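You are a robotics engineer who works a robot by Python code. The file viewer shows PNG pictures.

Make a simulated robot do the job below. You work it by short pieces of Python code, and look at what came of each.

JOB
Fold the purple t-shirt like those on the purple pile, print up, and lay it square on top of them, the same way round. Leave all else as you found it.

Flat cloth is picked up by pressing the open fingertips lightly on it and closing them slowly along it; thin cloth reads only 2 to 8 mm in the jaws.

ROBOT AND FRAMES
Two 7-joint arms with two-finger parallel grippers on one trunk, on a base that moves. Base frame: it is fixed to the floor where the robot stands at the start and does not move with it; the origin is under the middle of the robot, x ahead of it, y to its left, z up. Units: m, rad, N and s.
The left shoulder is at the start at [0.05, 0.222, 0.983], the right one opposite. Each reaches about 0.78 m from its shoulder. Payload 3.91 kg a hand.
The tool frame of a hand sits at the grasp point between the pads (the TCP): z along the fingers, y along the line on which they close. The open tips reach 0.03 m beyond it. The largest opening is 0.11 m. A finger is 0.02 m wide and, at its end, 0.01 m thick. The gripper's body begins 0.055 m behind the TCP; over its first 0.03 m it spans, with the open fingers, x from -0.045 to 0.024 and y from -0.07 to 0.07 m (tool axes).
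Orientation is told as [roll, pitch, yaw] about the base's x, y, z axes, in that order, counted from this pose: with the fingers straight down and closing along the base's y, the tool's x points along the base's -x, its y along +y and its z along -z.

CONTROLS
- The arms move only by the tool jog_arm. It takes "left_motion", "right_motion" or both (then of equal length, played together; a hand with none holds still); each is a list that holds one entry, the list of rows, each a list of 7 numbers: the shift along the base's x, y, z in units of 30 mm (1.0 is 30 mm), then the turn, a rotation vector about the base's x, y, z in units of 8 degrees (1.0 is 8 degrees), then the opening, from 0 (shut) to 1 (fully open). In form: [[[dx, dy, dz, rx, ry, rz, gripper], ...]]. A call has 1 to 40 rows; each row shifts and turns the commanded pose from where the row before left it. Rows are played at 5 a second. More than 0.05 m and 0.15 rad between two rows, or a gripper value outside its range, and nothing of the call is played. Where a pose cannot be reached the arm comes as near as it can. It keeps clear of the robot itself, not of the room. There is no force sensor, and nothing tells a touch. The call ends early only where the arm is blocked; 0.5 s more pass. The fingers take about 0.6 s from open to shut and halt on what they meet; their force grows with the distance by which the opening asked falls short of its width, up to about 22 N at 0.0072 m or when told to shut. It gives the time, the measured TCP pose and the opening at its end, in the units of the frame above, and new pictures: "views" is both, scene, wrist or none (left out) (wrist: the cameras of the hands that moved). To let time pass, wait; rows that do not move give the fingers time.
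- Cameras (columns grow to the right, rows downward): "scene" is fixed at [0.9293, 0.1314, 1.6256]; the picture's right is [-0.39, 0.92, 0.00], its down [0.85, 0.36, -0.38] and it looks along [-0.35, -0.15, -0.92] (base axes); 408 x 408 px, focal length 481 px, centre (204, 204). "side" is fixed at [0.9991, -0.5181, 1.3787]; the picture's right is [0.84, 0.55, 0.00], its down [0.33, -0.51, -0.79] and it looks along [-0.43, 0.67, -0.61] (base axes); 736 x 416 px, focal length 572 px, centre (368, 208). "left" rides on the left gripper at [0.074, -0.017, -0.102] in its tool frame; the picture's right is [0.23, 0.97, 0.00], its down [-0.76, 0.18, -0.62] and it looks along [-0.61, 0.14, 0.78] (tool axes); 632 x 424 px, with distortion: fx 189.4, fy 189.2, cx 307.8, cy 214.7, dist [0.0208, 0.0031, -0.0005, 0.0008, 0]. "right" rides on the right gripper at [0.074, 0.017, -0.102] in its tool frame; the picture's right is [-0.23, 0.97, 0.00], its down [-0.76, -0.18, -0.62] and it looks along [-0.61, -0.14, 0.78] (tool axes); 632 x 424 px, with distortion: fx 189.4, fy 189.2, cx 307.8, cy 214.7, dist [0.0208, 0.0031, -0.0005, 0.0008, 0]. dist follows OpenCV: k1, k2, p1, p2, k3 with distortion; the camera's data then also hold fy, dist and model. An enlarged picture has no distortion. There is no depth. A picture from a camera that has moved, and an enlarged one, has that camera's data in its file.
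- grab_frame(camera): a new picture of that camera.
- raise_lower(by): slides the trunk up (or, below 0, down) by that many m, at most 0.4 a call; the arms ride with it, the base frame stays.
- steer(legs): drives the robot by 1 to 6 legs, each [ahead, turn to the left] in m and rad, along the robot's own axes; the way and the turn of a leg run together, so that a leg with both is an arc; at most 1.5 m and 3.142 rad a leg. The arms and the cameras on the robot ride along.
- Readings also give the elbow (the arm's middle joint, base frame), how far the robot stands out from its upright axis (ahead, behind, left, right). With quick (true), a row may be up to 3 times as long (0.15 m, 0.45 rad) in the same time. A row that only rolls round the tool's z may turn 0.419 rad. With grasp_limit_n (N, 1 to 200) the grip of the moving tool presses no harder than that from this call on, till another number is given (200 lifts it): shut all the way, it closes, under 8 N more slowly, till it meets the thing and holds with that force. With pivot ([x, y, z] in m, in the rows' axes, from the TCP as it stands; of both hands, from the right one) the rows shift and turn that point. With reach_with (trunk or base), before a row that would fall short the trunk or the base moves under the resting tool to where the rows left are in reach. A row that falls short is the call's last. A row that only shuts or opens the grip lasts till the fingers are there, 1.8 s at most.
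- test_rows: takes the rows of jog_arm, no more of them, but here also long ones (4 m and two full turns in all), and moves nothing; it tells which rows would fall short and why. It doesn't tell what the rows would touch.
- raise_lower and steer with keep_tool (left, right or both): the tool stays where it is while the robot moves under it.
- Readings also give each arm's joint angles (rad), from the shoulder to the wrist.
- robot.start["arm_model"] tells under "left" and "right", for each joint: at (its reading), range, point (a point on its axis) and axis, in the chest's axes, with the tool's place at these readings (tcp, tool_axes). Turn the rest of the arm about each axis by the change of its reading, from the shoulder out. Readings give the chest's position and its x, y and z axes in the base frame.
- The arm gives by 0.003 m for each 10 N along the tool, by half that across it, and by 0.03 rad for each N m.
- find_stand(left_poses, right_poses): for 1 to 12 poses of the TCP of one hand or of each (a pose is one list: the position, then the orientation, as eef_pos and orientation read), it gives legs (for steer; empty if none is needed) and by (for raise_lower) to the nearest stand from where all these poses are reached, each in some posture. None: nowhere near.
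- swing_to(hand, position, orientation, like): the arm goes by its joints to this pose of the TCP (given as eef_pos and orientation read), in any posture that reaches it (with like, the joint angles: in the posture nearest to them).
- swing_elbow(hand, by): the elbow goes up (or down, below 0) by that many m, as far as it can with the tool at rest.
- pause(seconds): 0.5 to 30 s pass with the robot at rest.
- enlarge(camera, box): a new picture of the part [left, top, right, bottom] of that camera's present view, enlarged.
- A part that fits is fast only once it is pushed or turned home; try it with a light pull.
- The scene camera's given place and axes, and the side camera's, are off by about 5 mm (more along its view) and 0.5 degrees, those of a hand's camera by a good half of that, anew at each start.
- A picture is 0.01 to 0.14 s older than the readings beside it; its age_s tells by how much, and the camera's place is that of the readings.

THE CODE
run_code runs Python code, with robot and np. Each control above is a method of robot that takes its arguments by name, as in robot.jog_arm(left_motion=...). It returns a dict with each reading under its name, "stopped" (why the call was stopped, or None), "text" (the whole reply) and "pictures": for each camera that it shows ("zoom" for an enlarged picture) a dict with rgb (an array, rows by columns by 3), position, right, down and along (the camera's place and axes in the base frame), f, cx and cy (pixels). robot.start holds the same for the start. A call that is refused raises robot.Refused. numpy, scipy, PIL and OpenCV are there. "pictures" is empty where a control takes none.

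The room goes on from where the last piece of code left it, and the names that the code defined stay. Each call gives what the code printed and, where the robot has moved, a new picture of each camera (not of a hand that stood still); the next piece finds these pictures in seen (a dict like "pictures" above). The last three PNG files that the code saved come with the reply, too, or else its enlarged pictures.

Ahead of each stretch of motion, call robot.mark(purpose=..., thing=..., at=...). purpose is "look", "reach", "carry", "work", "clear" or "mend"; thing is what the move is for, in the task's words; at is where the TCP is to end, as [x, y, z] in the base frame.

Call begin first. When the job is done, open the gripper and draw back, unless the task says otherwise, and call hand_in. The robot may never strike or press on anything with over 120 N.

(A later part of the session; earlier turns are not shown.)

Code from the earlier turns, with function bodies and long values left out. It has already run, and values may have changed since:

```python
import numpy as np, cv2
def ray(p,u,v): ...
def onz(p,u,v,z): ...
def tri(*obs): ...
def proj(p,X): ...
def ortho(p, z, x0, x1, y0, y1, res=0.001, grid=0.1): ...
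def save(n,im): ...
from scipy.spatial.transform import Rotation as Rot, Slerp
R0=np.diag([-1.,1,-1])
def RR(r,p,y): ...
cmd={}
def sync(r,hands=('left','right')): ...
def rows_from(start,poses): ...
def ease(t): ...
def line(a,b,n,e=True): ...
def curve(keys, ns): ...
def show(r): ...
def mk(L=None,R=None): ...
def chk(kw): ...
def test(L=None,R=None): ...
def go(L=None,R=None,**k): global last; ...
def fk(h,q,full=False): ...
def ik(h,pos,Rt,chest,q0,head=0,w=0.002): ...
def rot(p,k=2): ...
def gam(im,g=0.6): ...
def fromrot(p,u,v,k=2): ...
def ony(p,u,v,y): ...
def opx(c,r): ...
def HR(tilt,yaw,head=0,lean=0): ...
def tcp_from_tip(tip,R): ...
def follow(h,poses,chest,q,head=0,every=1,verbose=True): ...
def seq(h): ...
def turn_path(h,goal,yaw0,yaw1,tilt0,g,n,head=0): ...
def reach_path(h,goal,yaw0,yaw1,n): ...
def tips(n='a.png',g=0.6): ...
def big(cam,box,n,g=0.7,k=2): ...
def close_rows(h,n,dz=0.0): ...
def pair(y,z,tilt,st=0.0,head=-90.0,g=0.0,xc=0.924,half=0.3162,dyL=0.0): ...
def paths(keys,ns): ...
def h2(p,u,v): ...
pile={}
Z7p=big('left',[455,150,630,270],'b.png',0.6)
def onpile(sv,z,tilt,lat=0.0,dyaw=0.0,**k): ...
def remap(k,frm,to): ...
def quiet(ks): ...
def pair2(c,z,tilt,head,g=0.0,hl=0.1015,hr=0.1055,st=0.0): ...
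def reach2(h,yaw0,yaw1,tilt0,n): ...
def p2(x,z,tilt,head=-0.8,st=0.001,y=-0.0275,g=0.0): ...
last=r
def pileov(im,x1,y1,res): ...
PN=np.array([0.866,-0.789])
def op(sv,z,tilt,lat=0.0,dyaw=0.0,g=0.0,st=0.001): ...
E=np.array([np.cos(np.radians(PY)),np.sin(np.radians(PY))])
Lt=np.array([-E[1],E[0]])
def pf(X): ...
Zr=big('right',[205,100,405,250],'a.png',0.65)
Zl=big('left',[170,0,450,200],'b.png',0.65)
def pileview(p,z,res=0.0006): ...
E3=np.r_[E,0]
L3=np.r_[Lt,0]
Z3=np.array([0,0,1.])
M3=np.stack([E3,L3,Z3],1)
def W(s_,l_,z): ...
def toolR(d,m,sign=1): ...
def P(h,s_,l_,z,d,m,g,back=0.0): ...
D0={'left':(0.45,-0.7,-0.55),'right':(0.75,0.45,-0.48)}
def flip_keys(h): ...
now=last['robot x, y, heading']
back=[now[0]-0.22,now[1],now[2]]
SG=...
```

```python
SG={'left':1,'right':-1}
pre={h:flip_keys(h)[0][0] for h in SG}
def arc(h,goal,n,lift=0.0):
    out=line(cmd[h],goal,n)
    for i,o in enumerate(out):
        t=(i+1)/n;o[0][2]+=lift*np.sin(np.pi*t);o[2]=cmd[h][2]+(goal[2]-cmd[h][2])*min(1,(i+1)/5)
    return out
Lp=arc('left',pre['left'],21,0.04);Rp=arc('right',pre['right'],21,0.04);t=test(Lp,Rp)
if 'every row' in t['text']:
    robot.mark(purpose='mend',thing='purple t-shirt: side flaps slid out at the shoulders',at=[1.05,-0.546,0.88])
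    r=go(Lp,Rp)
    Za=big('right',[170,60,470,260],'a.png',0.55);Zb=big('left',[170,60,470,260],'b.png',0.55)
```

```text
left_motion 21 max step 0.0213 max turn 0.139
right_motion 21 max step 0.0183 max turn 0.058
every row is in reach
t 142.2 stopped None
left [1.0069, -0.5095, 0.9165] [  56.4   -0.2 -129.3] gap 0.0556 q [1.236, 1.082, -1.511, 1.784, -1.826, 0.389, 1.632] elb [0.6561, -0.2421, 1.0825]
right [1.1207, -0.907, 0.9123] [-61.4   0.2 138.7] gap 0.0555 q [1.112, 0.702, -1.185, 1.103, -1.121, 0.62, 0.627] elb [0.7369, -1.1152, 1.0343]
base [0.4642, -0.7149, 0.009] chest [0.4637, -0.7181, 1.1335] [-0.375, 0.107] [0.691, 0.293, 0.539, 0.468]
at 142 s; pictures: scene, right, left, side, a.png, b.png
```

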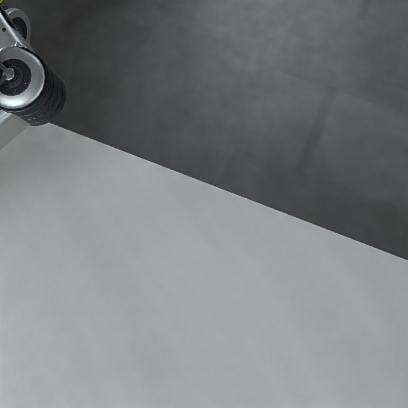

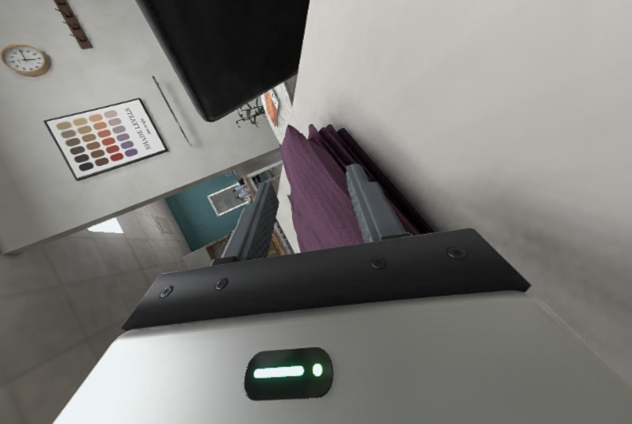

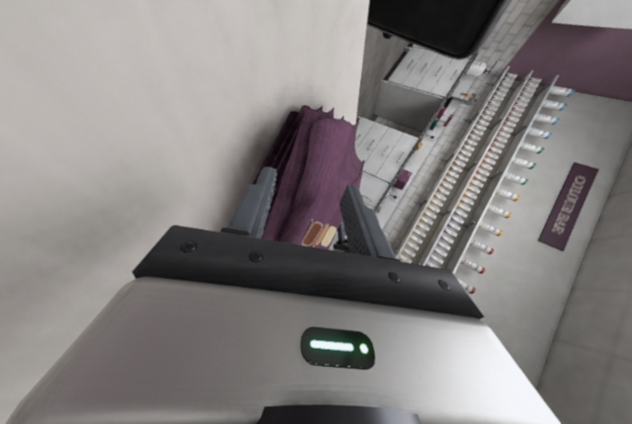

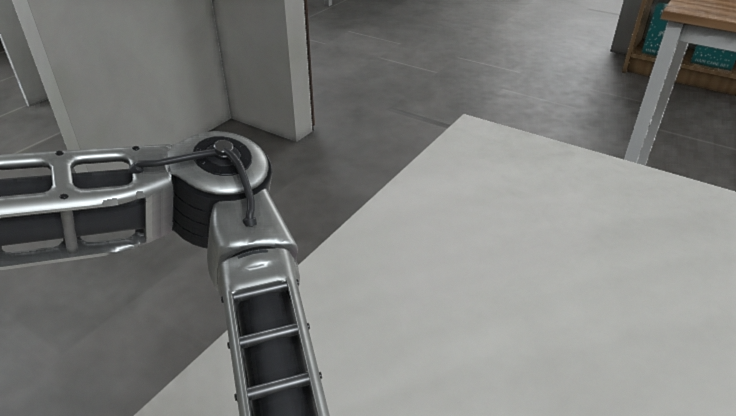

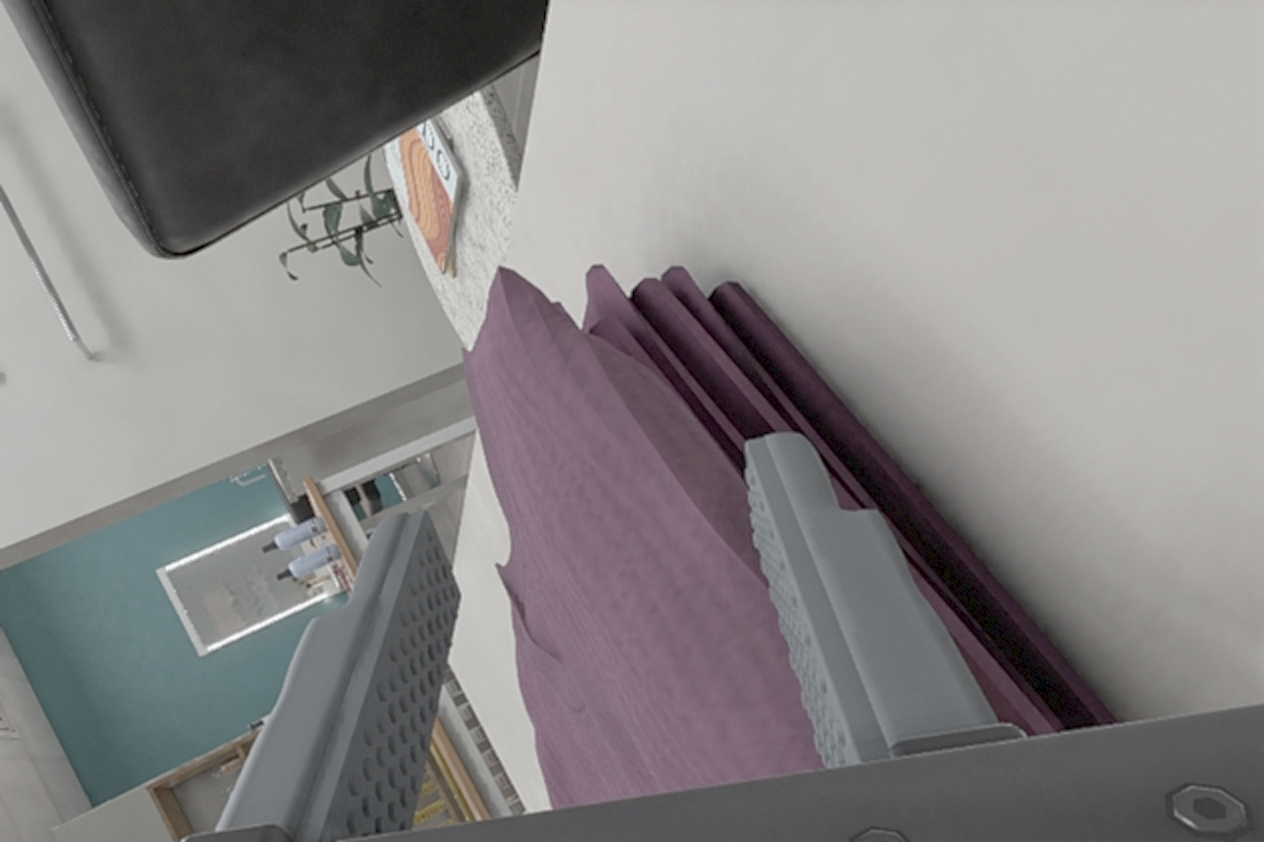

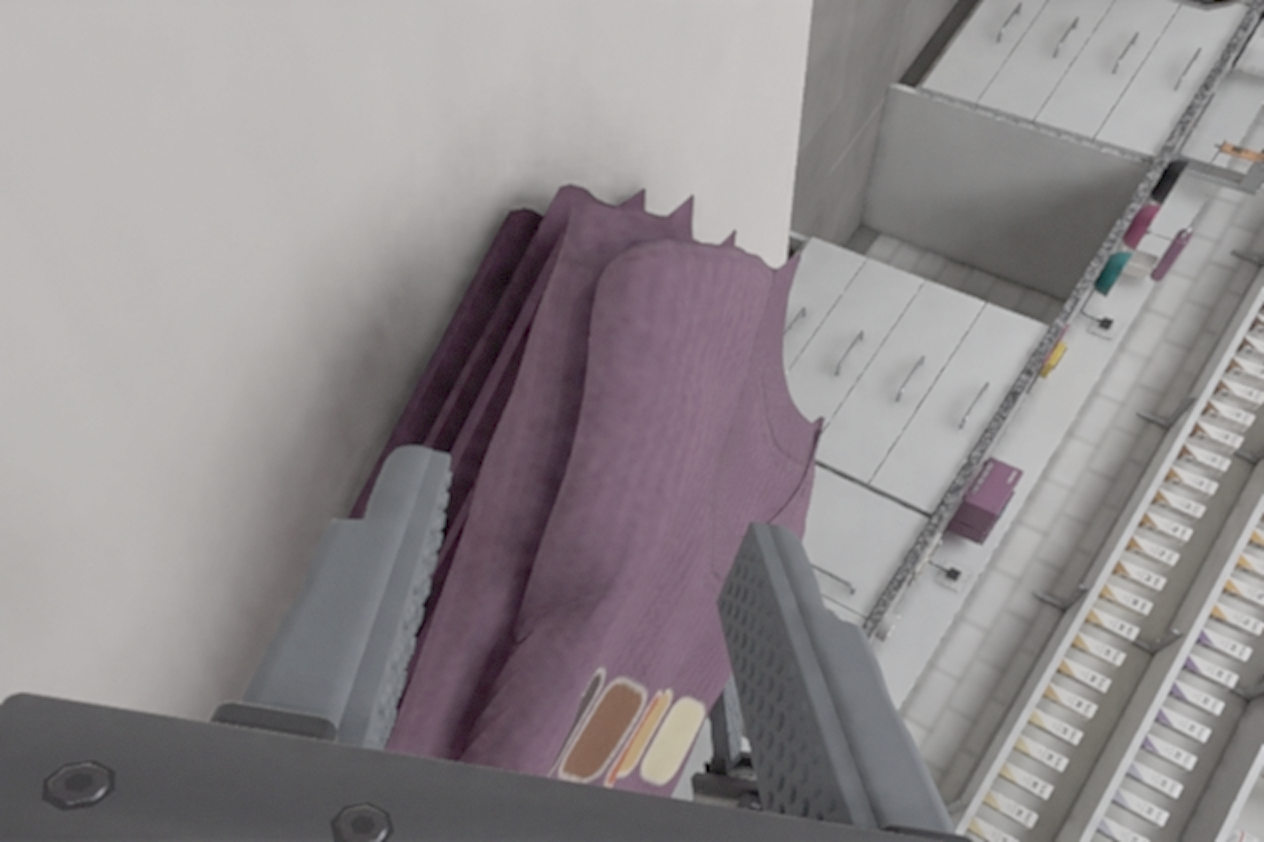

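```python
P12=dict(seen)
Zb2=robot.enlarge(camera='left',box=[245,90,385,250])['pictures']['zoom']
Za2=robot.enlarge(camera='right',box=[265,110,405,250])['pictures']['zoom']
def virt(p,target,f=1500,size=(1200,700)):
    o=np.array(p['position']);a=np.array(target)-o;a/=np.linalg.norm(a);r=np.cross(a,[0,0,1]);r/=np.linalg.norm(r);d=np.cross(a,r)
    u,v=np.meshgrid(np.arange(size[0])-size[0]/2,np.arange(size[1])-size[1]/2)
    X=o+a+(u[...,None]*r+v[...,None]*d)/f
    uv=proj(p,X.reshape(-1,3)).reshape(u.shape+(2,)).astype(np.float32)
    return dict(rgb=cv2.remap(p['rgb'],uv[...,0],uv[...,1],cv2.INTER_CUBIC),position=o,right=r,down=d,along=a,f=f,cx=size[0]/2,cy=size[1]/2)
Vl=virt(Zb2,W(0.27,0.14,0.855),1500);Vr=virt(Za2,W(0.27,-0.14,0.86),1500)
def marks(V,pts):
    im=gam(V['rgb'],.5).copy()
    for n,X in pts:
        u,v=proj(V,X)[0];cv2.circle(im,(int(u),int(v)),4,(0,255,0),1);cv2.putText(im,n,(int(u)+5,int(v)),0,0.45,(255,255,0),1)
    return im
save('a.png',np.vstack([marks(Vl,[('pile farL',pile['farL'][0]),('pile tipL',pile['tipL'][0]),('bulge',W(0.272,0.172,0.858)),('tipL',W(.355,.0617,.862))]),marks(Vr,[('pile farR',pile['farR'][0]),('corner',W(.3098,-.1623,.865)),('tipR',W(.3518,-.0973,.862))])]))
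```

```text
at 142 s; pictures: a.png
```

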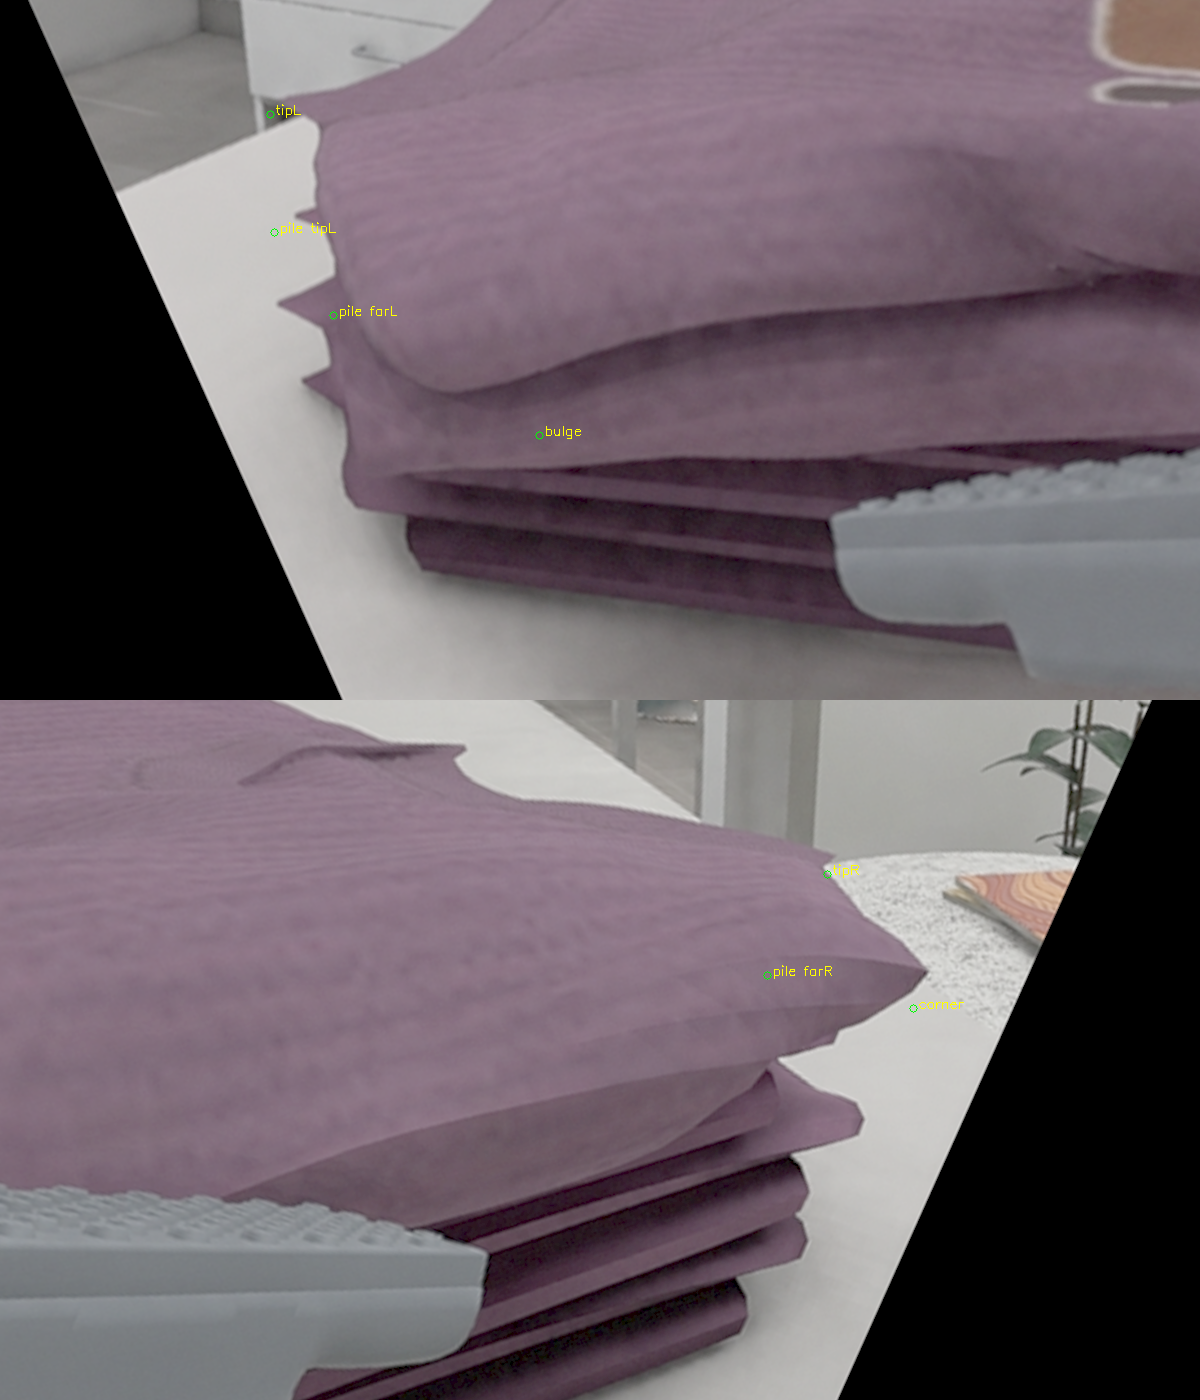

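```python
print('cams',pf(Vl['position']),pf(Vr['position']))
def raylist(p,u,v,zs): return [pf(onz(p,u,v,z)) for z in zs]
print('top layer corner');[print(' ',x) for x in raylist(Vl,450,390,(0.85,0.86,0.87,0.88))]
print('top layer edge mid');[print(' ',x) for x in raylist(Vl,800,312,(0.86,0.87,0.88))]
print('band low edge');[print(' ',x) for x in raylist(Vl,700,458,(0.83,0.84,0.85,0.86))]
print('band far corner');[print(' ',x) for x in raylist(Vl,385,465,(0.83,0.84,0.85))]
print('stripe1');[print(' ',x) for x in raylist(Vl,700,500,(0.82,0.83))]
print('stripe2');[print(' ',x) for x in raylist(Vl,700,548,(0.81,0.82))]
print('bottom');[print(' ',x) for x in raylist(Vl,700,600,(0.803,))]
print('top view outline');[print(' ',x) for x in raylist(Zl,150,329,(0.85,0.86,0.87,0.88))]
print('tipL',[(pf(X),e) for X,e in [tri((Vl,283,100),(Zl,74,195))]],'R corner',[(pf(X),e) for X,e in [tri((Vr,927,270),(Zr,100,101))]],'tipR',[(pf(X),e) for X,e in [tri((Vr,835,155),(Zr,98,181))]])
print('pile tips',[(pf(X),e) for X,e in [tri((Vl,297,215),h2(Z7p,720,212)),tri((Vl,278,303),h2(Z7p,668,181)),tri((Vl,303,381),h2(Z7p,625,162))]])
print('R: low edge');[print(' ',x) for x in raylist(Vr,600,385,(0.85,0.86,0.87))]
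print('R: band low');[print(' ',x) for x in raylist(Vr,600,470,(0.84,0.85,0.86))]
save('a.png',np.hstack([gam(cv2.resize(np.rot90(Zb2['rgb'],1),None,fx=2,fy=2,interpolation=cv2.INTER_CUBIC),.45)]))
save('b.png',gam(cv2.resize(Z7p['rgb'][::-1,::-1],None,fx=2,fy=2,interpolation=cv2.INTER_CUBIC),.45))
```

```text
cams [0.23   0.3413 0.9599] [ 0.1588 -0.3047  0.9456]
top layer corner
  [0.2918 0.1481 0.85  ]
  [0.2862 0.1656 0.86  ]
  [0.2806 0.1832 0.87  ]
  [0.2749 0.2008 0.88  ]
top layer edge mid
  [0.2404 0.131  0.86  ]
  [0.2394 0.152  0.87  ]
  [0.2383 0.1731 0.88  ]
band low edge
  [0.2555 0.1276 0.83  ]
  [0.2535 0.1441 0.84  ]
  [0.2515 0.1605 0.85  ]
  [0.2496 0.177  0.86  ]
band far corner
  [0.3063 0.14   0.83  ]
  [0.3004 0.1555 0.84  ]
  [0.2945 0.171  0.85  ]
stripe1
  [0.2555 0.1249 0.82  ]
  [0.2537 0.1404 0.83  ]
stripe2
  [0.2552 0.1247 0.81  ]
  [0.2536 0.1392 0.82  ]
bottom
  [0.2543 0.1302 0.803 ]
top view outline
  [0.2864 0.1778 0.85  ]
  [0.2803 0.1724 0.86  ]
  [0.2743 0.167  0.87  ]
  [0.2682 0.1616 0.88  ]
tipL [(array([0.3525, 0.0609, 0.8651]), [0.0001, 0.0001])] R corner [(array([ 0.307 , -0.1646,  0.8713]), [0.002, 0.002])] tipR [(array([ 0.3498, -0.0994,  0.866 ]), [0.0015, 0.0015])]
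pile tips [(array([0.345 , 0.0778, 0.8437]), [0.003, 0.003]), (array([0.3496, 0.0813, 0.8247]), [0.0034, 0.0034]), (array([0.3474, 0.0774, 0.8053]), [0.0028, 0.0028])]
R: low edge
  [ 0.2754 -0.132   0.85  ]
  [ 0.2632 -0.15    0.86  ]
  [ 0.251  -0.1681  0.87  ]
R: band low
  [ 0.2705 -0.1392  0.84  ]
  [ 0.2599 -0.1549  0.85  ]
  [ 0.2494 -0.1706  0.86  ]
at 142 s; pictures: a.png, b.png
```

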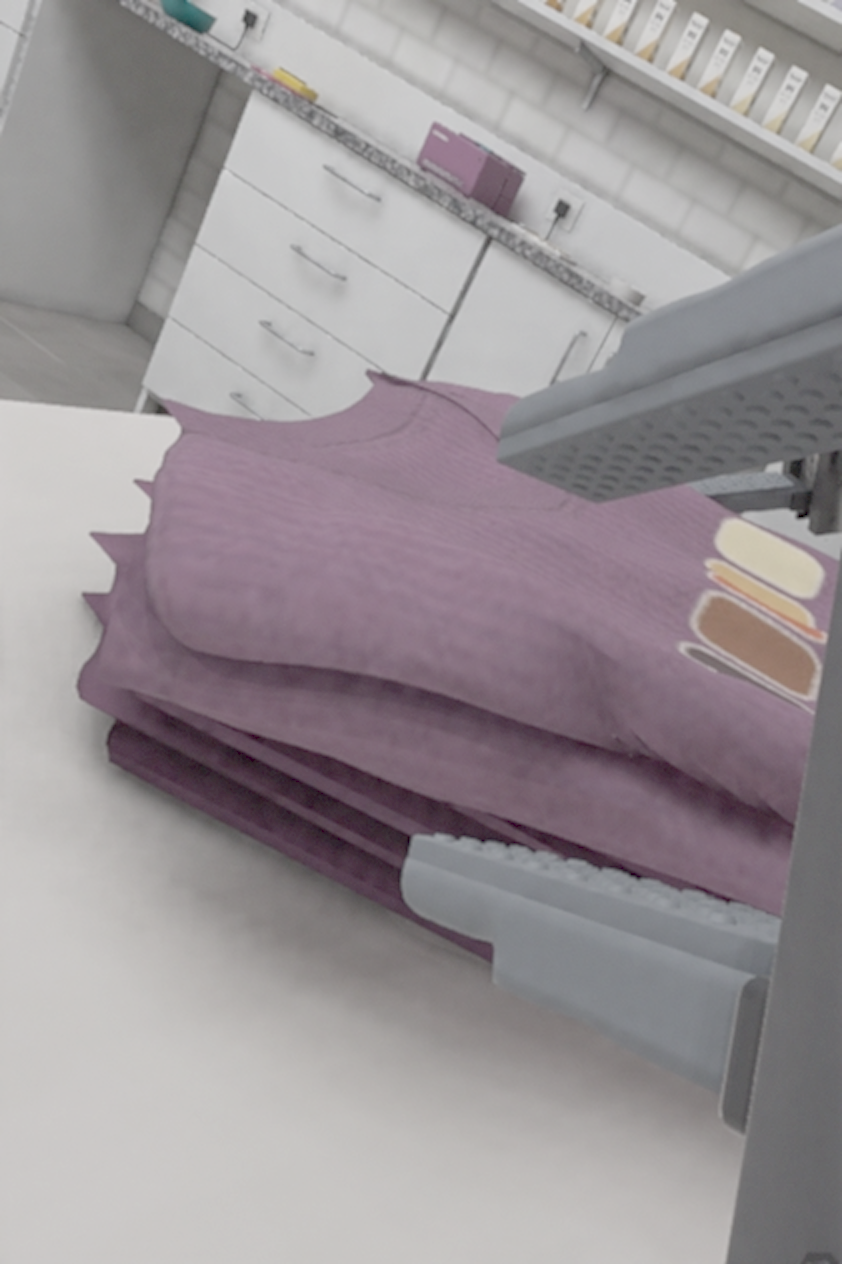

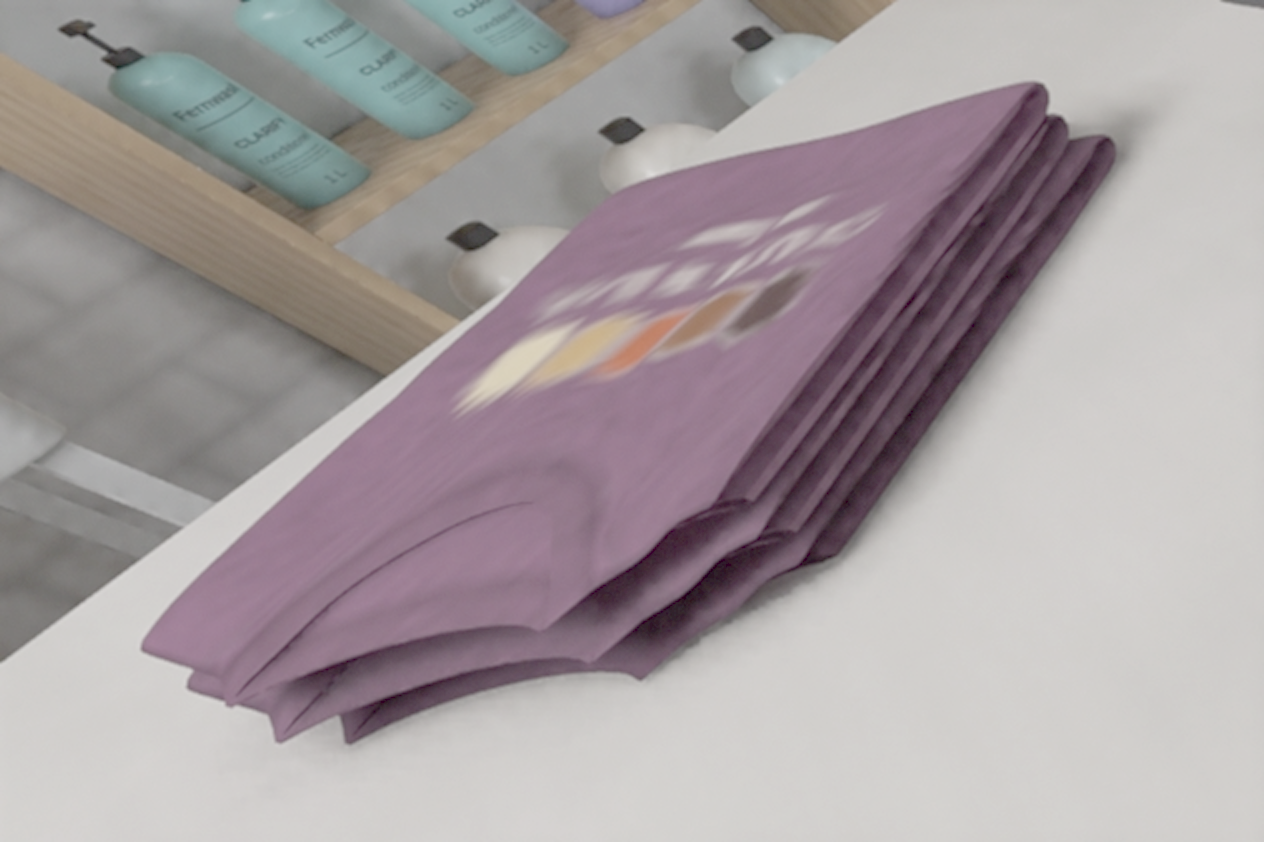

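```python
DL=(0.3,-0.88,-0.37);UP=(0,0,1)
Lk=[P('left',0.238,0.192,0.881,DL,UP,0.38),P('left',0.253,0.134,0.881,DL,UP,0.38)]
Rk=[P('right',0.258,-0.187,0.866,D0['right'],UP,0.5),P('right',0.284,-0.147,0.864,D0['right'],UP,0.5)]
Lp=curve([cmd['left']]+Lk,[4,6]);Rp=curve([cmd['right']]+Rk,[4,6])
for o in Lp: o[2]=0.38
t=test(Lp,Rp)
def sides(n='a.png',box=(200,100,440,260),g=0.5):
    zr=robot.enlarge(camera='right',box=list(box))['pictures']['zoom'];zl=robot.enlarge(camera='left',box=list(box))['pictures']['zoom']
    save(n,np.vstack([gam(cv2.resize(z['rgb'],None,fx=1.6,fy=1.6,interpolation=cv2.INTER_CUBIC),g) for z in (zr,zl)]));return zr,zl
if 'every row' in t['text']:
    r=go(Lp,Rp);sides()
```

```text
left_motion 10 max step 0.0145 max turn 0.079
right_motion 10 max step 0.0145 max turn 0.0
every row is in reach
t 144.6 stopped None
left [1.0486, -0.5591, 0.8913] [  68.2   -0.1 -143. ] gap 0.0418 q [0.956, 0.82, -1.201, 1.419, -0.979, 0.431, 0.49] elb [0.6919, -0.2878, 1.0118]
right [1.1637, -0.8601, 0.8808] [-61.4   0.2 138.7] gap 0.0555 q [1.134, 0.405, -1.138, 0.695, -1.075, 0.665, 0.426] elb [0.7746, -1.0375, 1.0214]
base [0.4641, -0.7149, 0.009] chest [0.4636, -0.718, 1.1335] [-0.375, 0.107] [0.735, 0.293, 0.497, 0.388]
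at 145 s; pictures: scene, right, left, side, a.png
```

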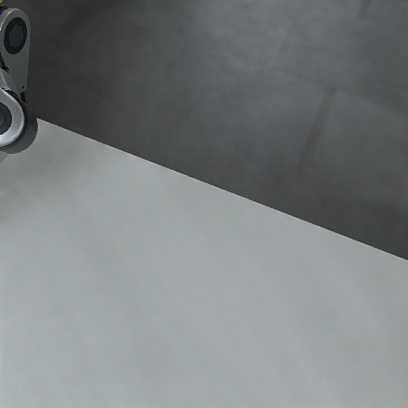

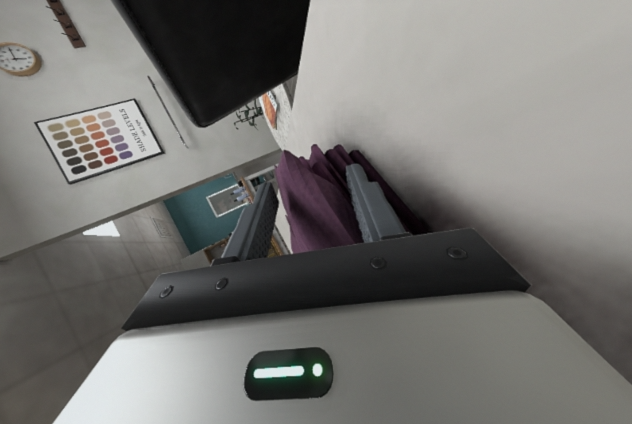

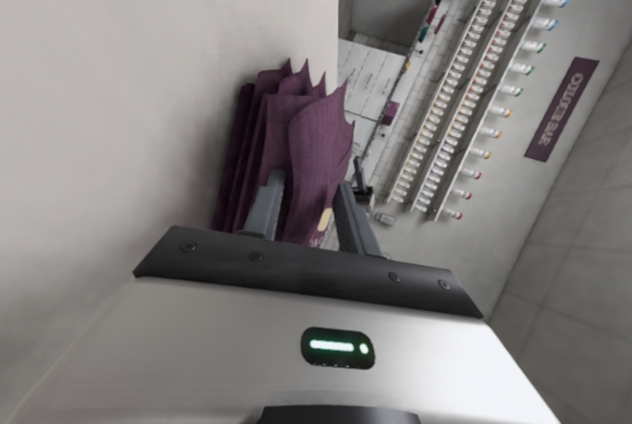

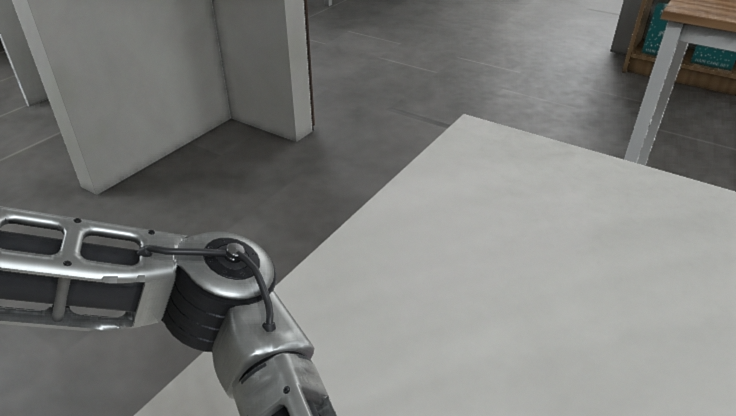

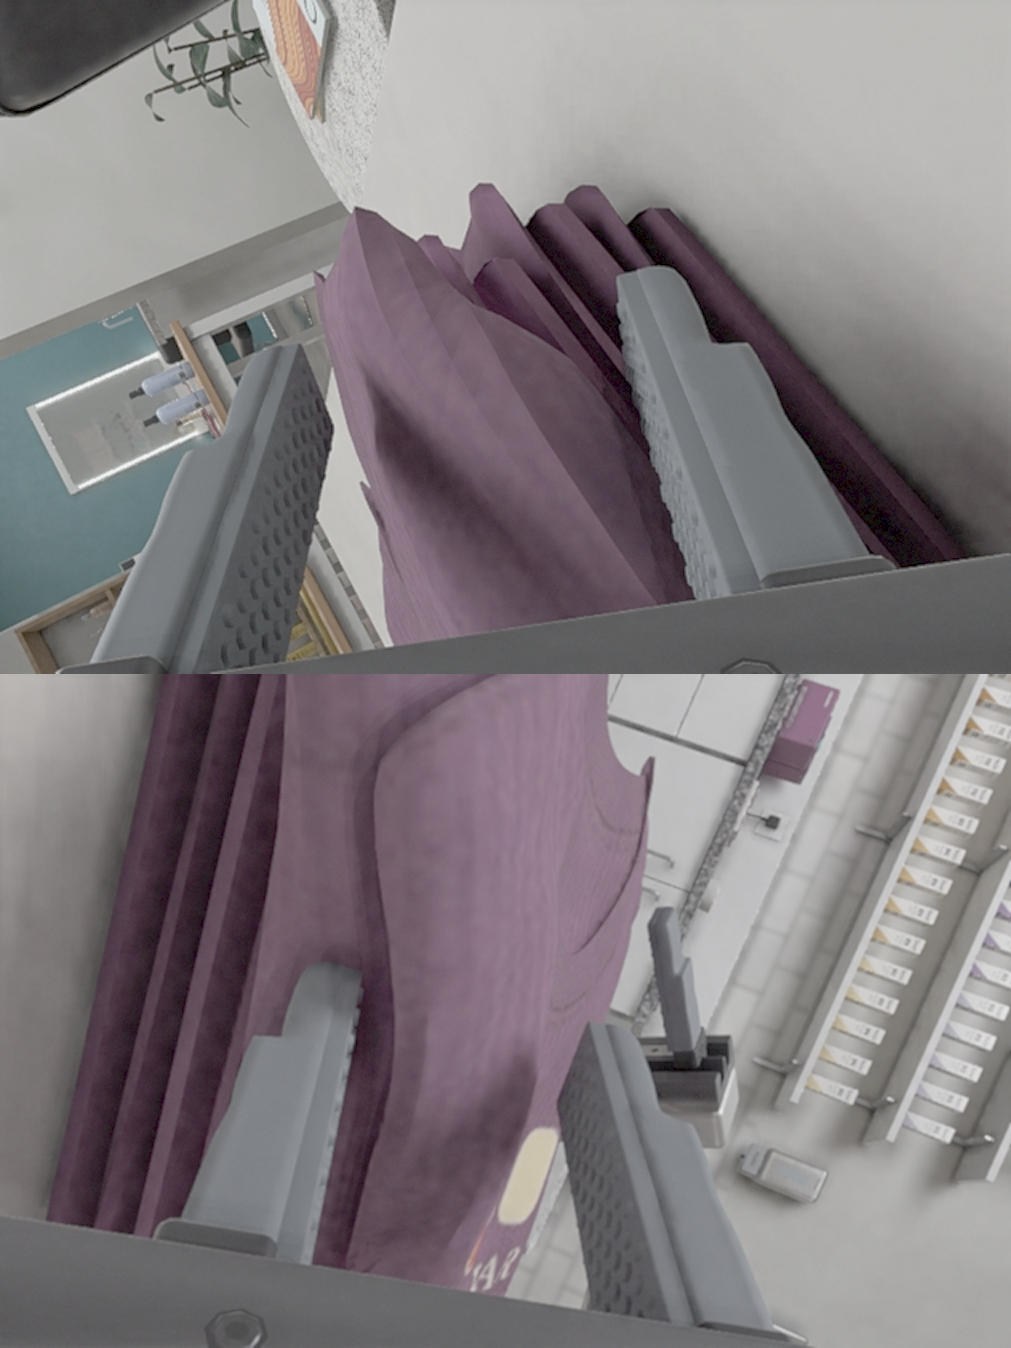

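```python
P13=dict(seen)
Zb3=robot.enlarge(camera='left',box=[215,50,375,250])['pictures']['zoom']
Zb4=robot.enlarge(camera='left',box=[235,55,345,135])['pictures']['zoom']
Vl2=virt(Zb3,W(0.28,0.14,0.855),1100)
save('a.png',np.vstack([gam(Vl2['rgb'],.45),gam(Vl['rgb'],.45)]))
save('b.png',gam(cv2.resize(Zb4['rgb'],None,fx=1.6,fy=1.6,interpolation=cv2.INTER_CUBIC),.45))
print(pf(Vl2['position']))
```

```text
[0.2811 0.2818 0.913 ]
at 145 s; pictures: a.png, b.png
```

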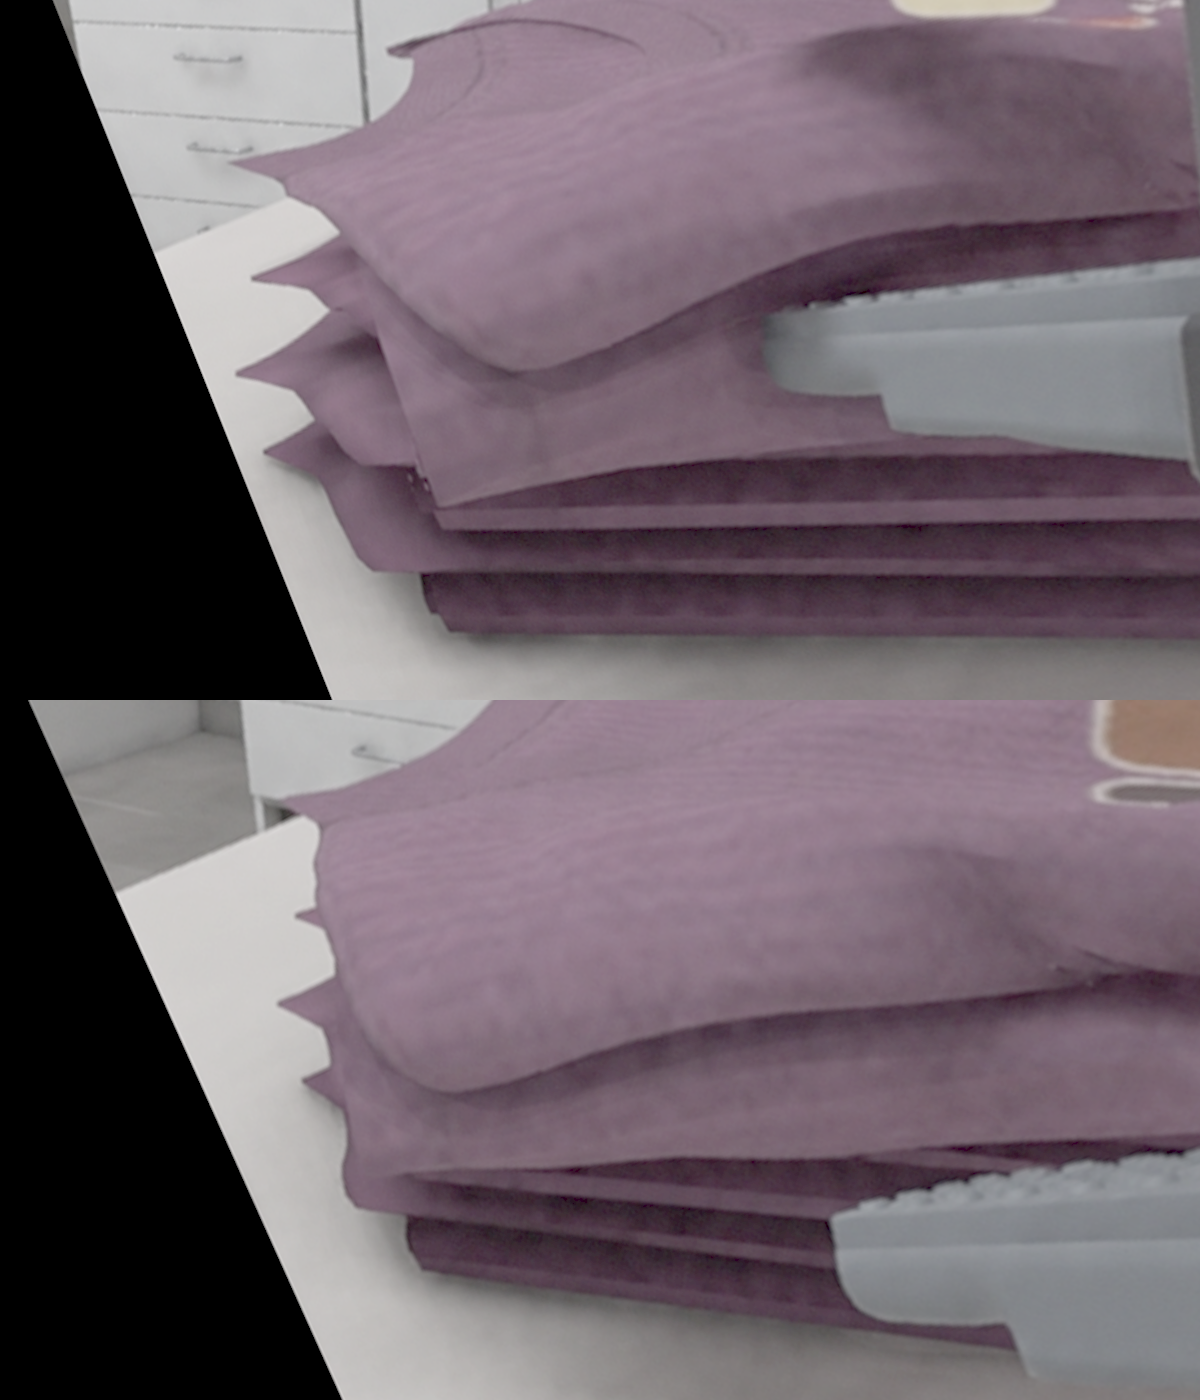

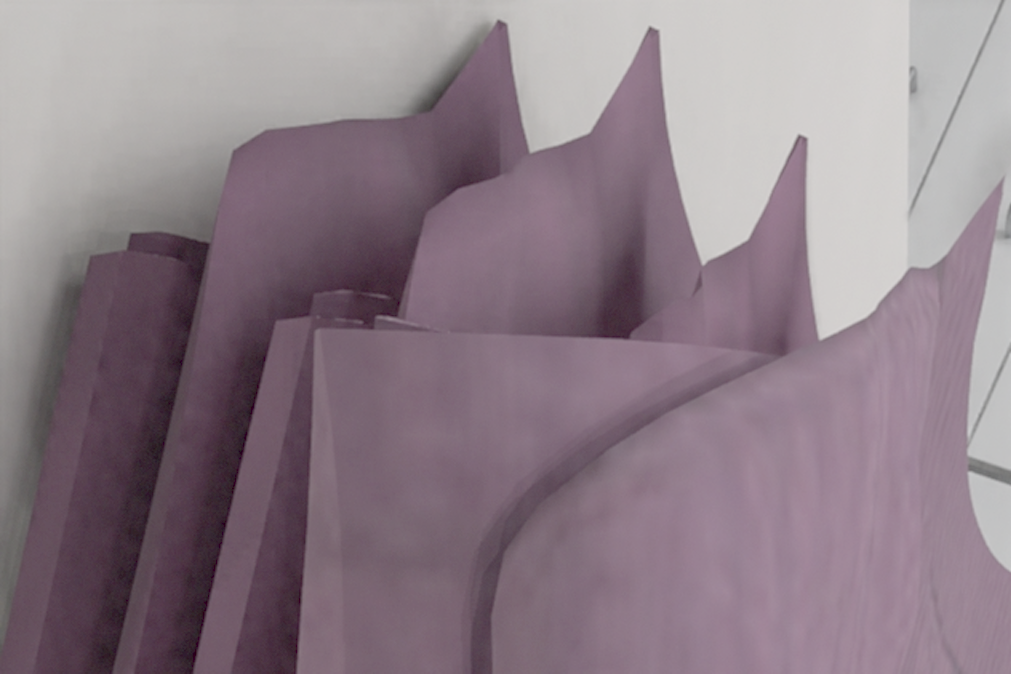

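```python
print('hem corner',[(pf(X),e) for X,e in [tri((Vl2,440,505),(Vl,385,465))]],'top corner',[(pf(X),e) for X,e in [tri((Vl2,520,370),(Vl,450,390))]],'crease',[(pf(X),e) for X,e in [tri((Vl2,1185,200),(Vl,1090,280))]])
Lp=curve([cmd['left'],P('left',0.256,0.124,0.883,DL,UP,0.38),P('left',0.256,0.124,0.881,DL,UP,0.0),P('left',0.256,0.124,0.881,DL,UP,0.0)],[3,4,1])
Rp=curve([cmd['right'],P('right',0.286,-0.144,0.866,D0['right'],UP,0.5),P('right',0.286,-0.144,0.872,D0['right'],UP,0.0),P('right',0.286,-0.144,0.872,D0['right'],UP,0.0)],[3,4,1])
r=go(Lp,Rp);sides()
```

```text
hem corner [(array([0.3018, 0.1518, 0.8374]), [0.0002, 0.0002])] top corner [(array([0.289 , 0.1591, 0.8583]), [0.002, 0.002])] crease [(array([0.2005, 0.1383, 0.8741]), [0.0018, 0.0018])]
t 147.5 stopped None
left [1.0548, -0.5703, 0.8917] [  68.1    0.  -143. ] gap 0.005 q [0.977, 0.787, -1.218, 1.395, -0.995, 0.424, 0.508] elb [0.7001, -0.2977, 1.0142]
right [1.1654, -0.8565, 0.8869] [-61.    0.2 139.1] gap 0.0041 q [1.154, 0.4, -1.15, 0.695, -1.086, 0.672, 0.449] elb [0.7752, -1.0361, 1.0257]
base [0.4642, -0.7149, 0.009] chest [0.4637, -0.7181, 1.1335] [-0.375, 0.107] [0.729, 0.293, 0.489, 0.387]
at 148 s; pictures: scene, right, left, side, a.png
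```

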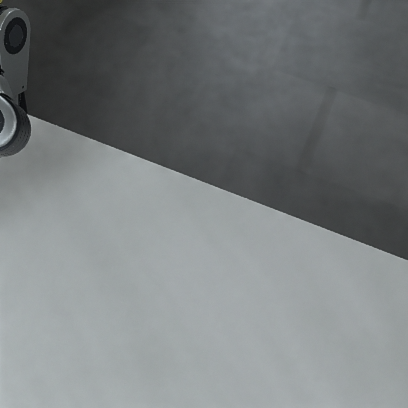

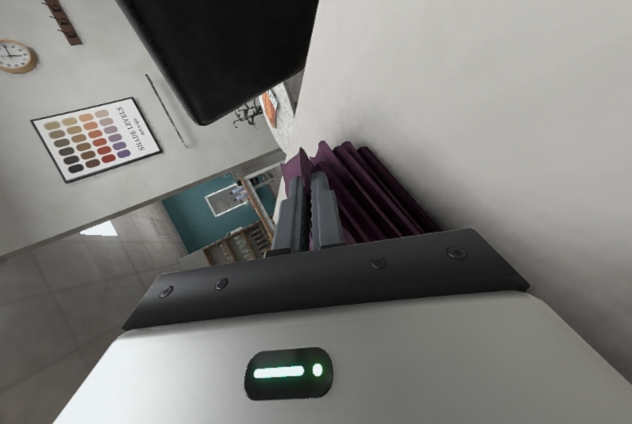

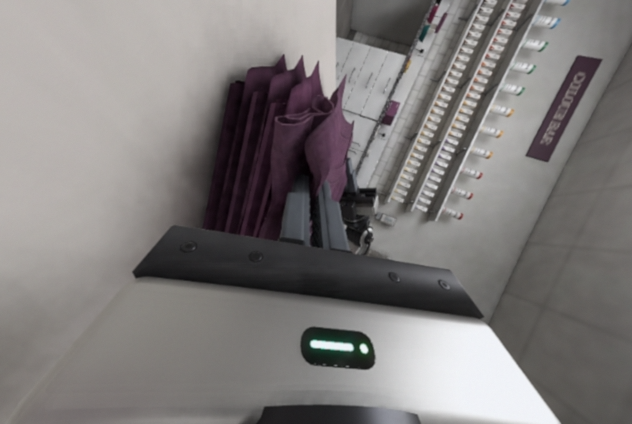

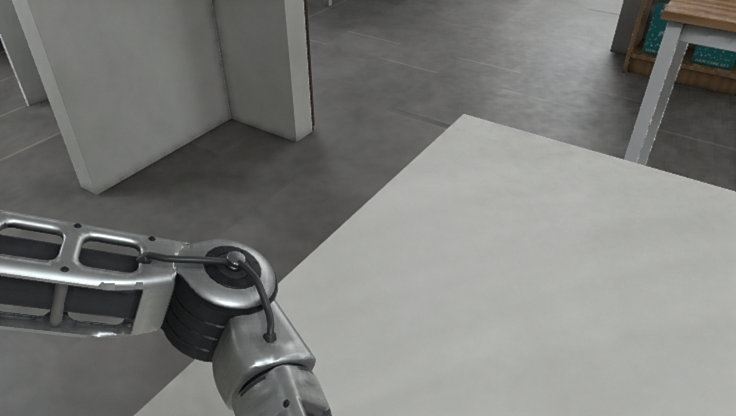

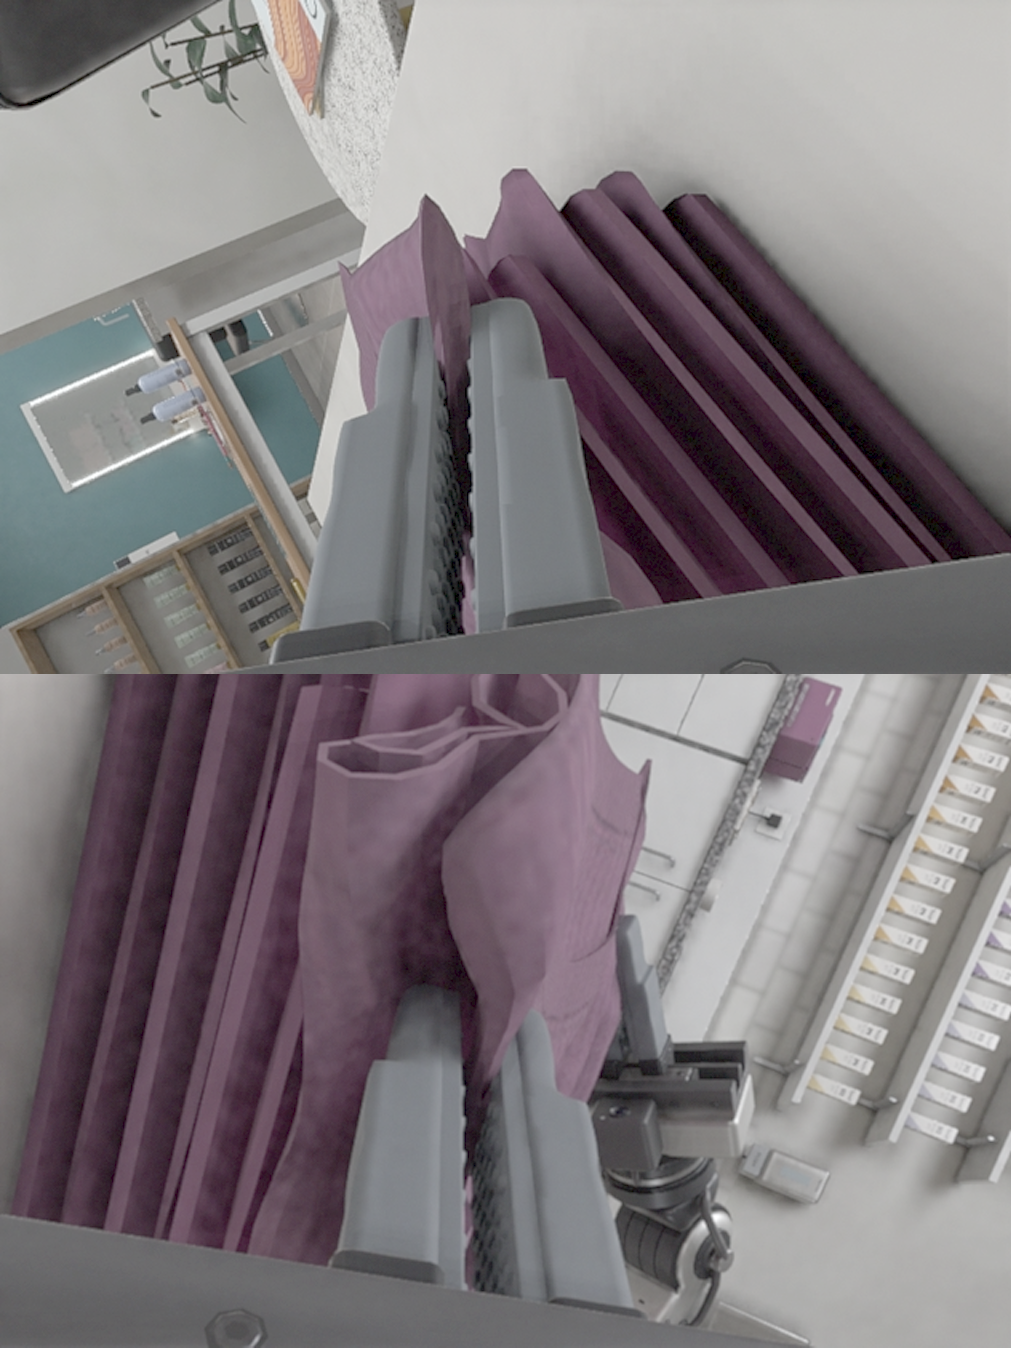

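```python
BK=0.20
LG={'left':0.128,'right':-0.146};FS={'left':0.256/0.27,'right':0.286/0.27}
def FK_(h,sv,hz,d,m,dl=0.0,g=0.0,zabs=None):
    sg=1 if h=='left' else -1;f=FS[h]
    return P(h,sv*f,LG[h]+dl,(0.865+hz*f) if zabs is None else zabs,(d[0],-sg*d[1],-d[2]),m,g)
def stage1(h):
    if h=='left': ds=[(0.3,0.86,0.40),(0.3,0.83,0.45),(0.28,0.8,0.52)]
    else: ds=[(0.72,0.48,0.48),(0.6,0.62,0.5),(0.42,0.75,0.5)]
    return [FK_(h,0.245,0.06,ds[0],(-0.25,0,1)),FK_(h,0.18,0.14,ds[1],(-0.7,0,0.7),-0.012),FK_(h,0.10,0.195,ds[2],(-1,0,0.1),-0.03)]
def stage2(h):
    if h=='left': return [FK_(h,-0.16,0.09,(0.2,0.78,0.6),(-0.7,0,-0.7),0.01),FK_(h,-0.222,0,(0.08,0.75,0.65),(-0.1,0,-1),0.0,zabs=0.826)]
    return [FK_(h,-0.16,0.09,(0.3,0.76,0.58),(-0.85,0,-0.5),0.01),FK_(h,-0.226,0,(0.15,0.76,0.63),(-0.5,0,-0.85),0.0,zabs=0.828)]
sh=lambda k:[k[0]+[BK,0,0],k[1],k[2]]
Lp=curve([cmd['left']]+stage1('left')+[sh(k) for k in stage2('left')],[4,6,7,8,8]);Rp=curve([cmd['right']]+stage1('right')+[sh(k) for k in stage2('right')],[4,6,7,8,8])
t=test(Lp,Rp)
if 'every row' in t['text']:
    Lp=curve([cmd['left']]+stage1('left'),[4,6,7]);Rp=curve([cmd['right']]+stage1('right'),[4,6,7])
    robot.mark(purpose='mend',thing='purple t-shirt: turn the top half back',at=[0.69,-1.02,0.85])
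    r=go(Lp,Rp)
```

```text
left_motion 33 max step 0.0182 max turn 0.109
right_motion 33 max step 0.0209 max turn 0.149
every row is in reach
t 151.4 stopped None
left [0.9102, -0.6453, 1.0651] [ -8.3  58.1 117.5] gap 0.0049 q [1.606, 0.986, -1.497, 2.19, -1.874, 0.674, 0.36] elb [0.6873, -0.2564, 1.142]
right [1.0166, -0.947, 1.089] [ 17.8  58.6 -80.4] gap 0.004 q [1.265, 0.864, -0.852, 1.227, -1.014, 1.417, -1.218] elb [0.7191, -1.1547, 1.0853]
base [0.4642, -0.7149, 0.009] chest [0.464, -0.718, 1.134] [-0.375, 0.107] [0.598, 0.293, 0.519, 0.509]
at 152 s; pictures: scene, right, left, side
```

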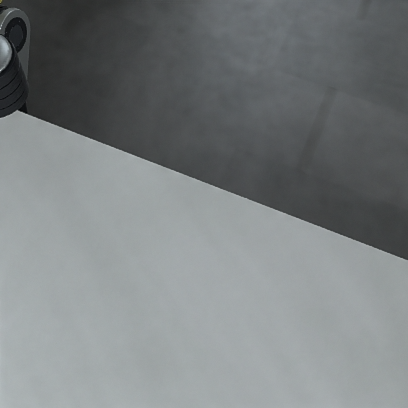

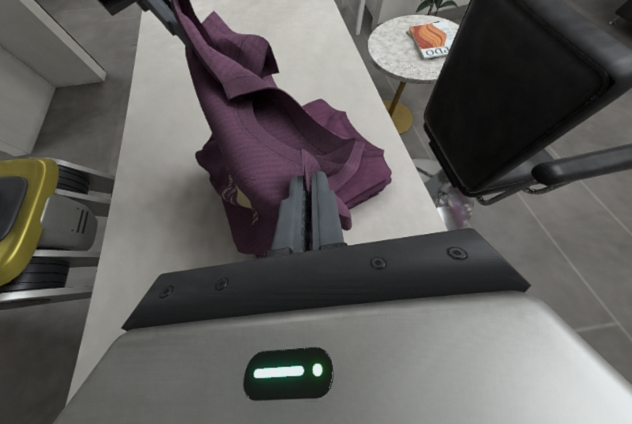

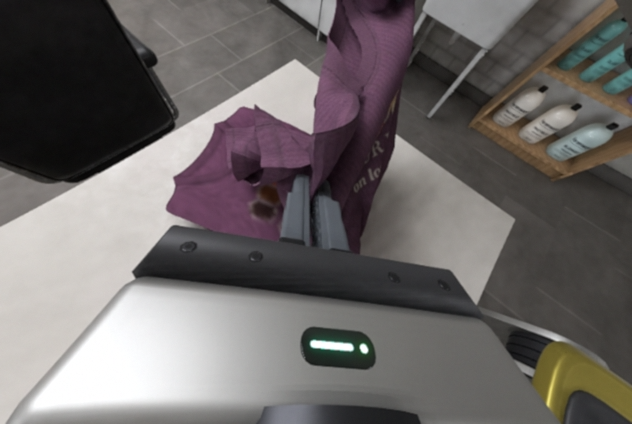

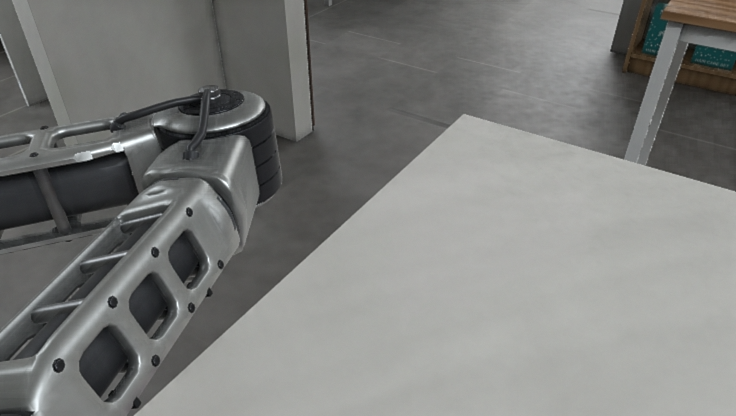

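```python
P14=dict(seen)
Za=big('right',[150,0,450,270],'a.png',0.55);Zb=big('left',[140,0,460,260],'b.png',0.55)
```

```text
at 153 s; pictures: a.png, b.png
```

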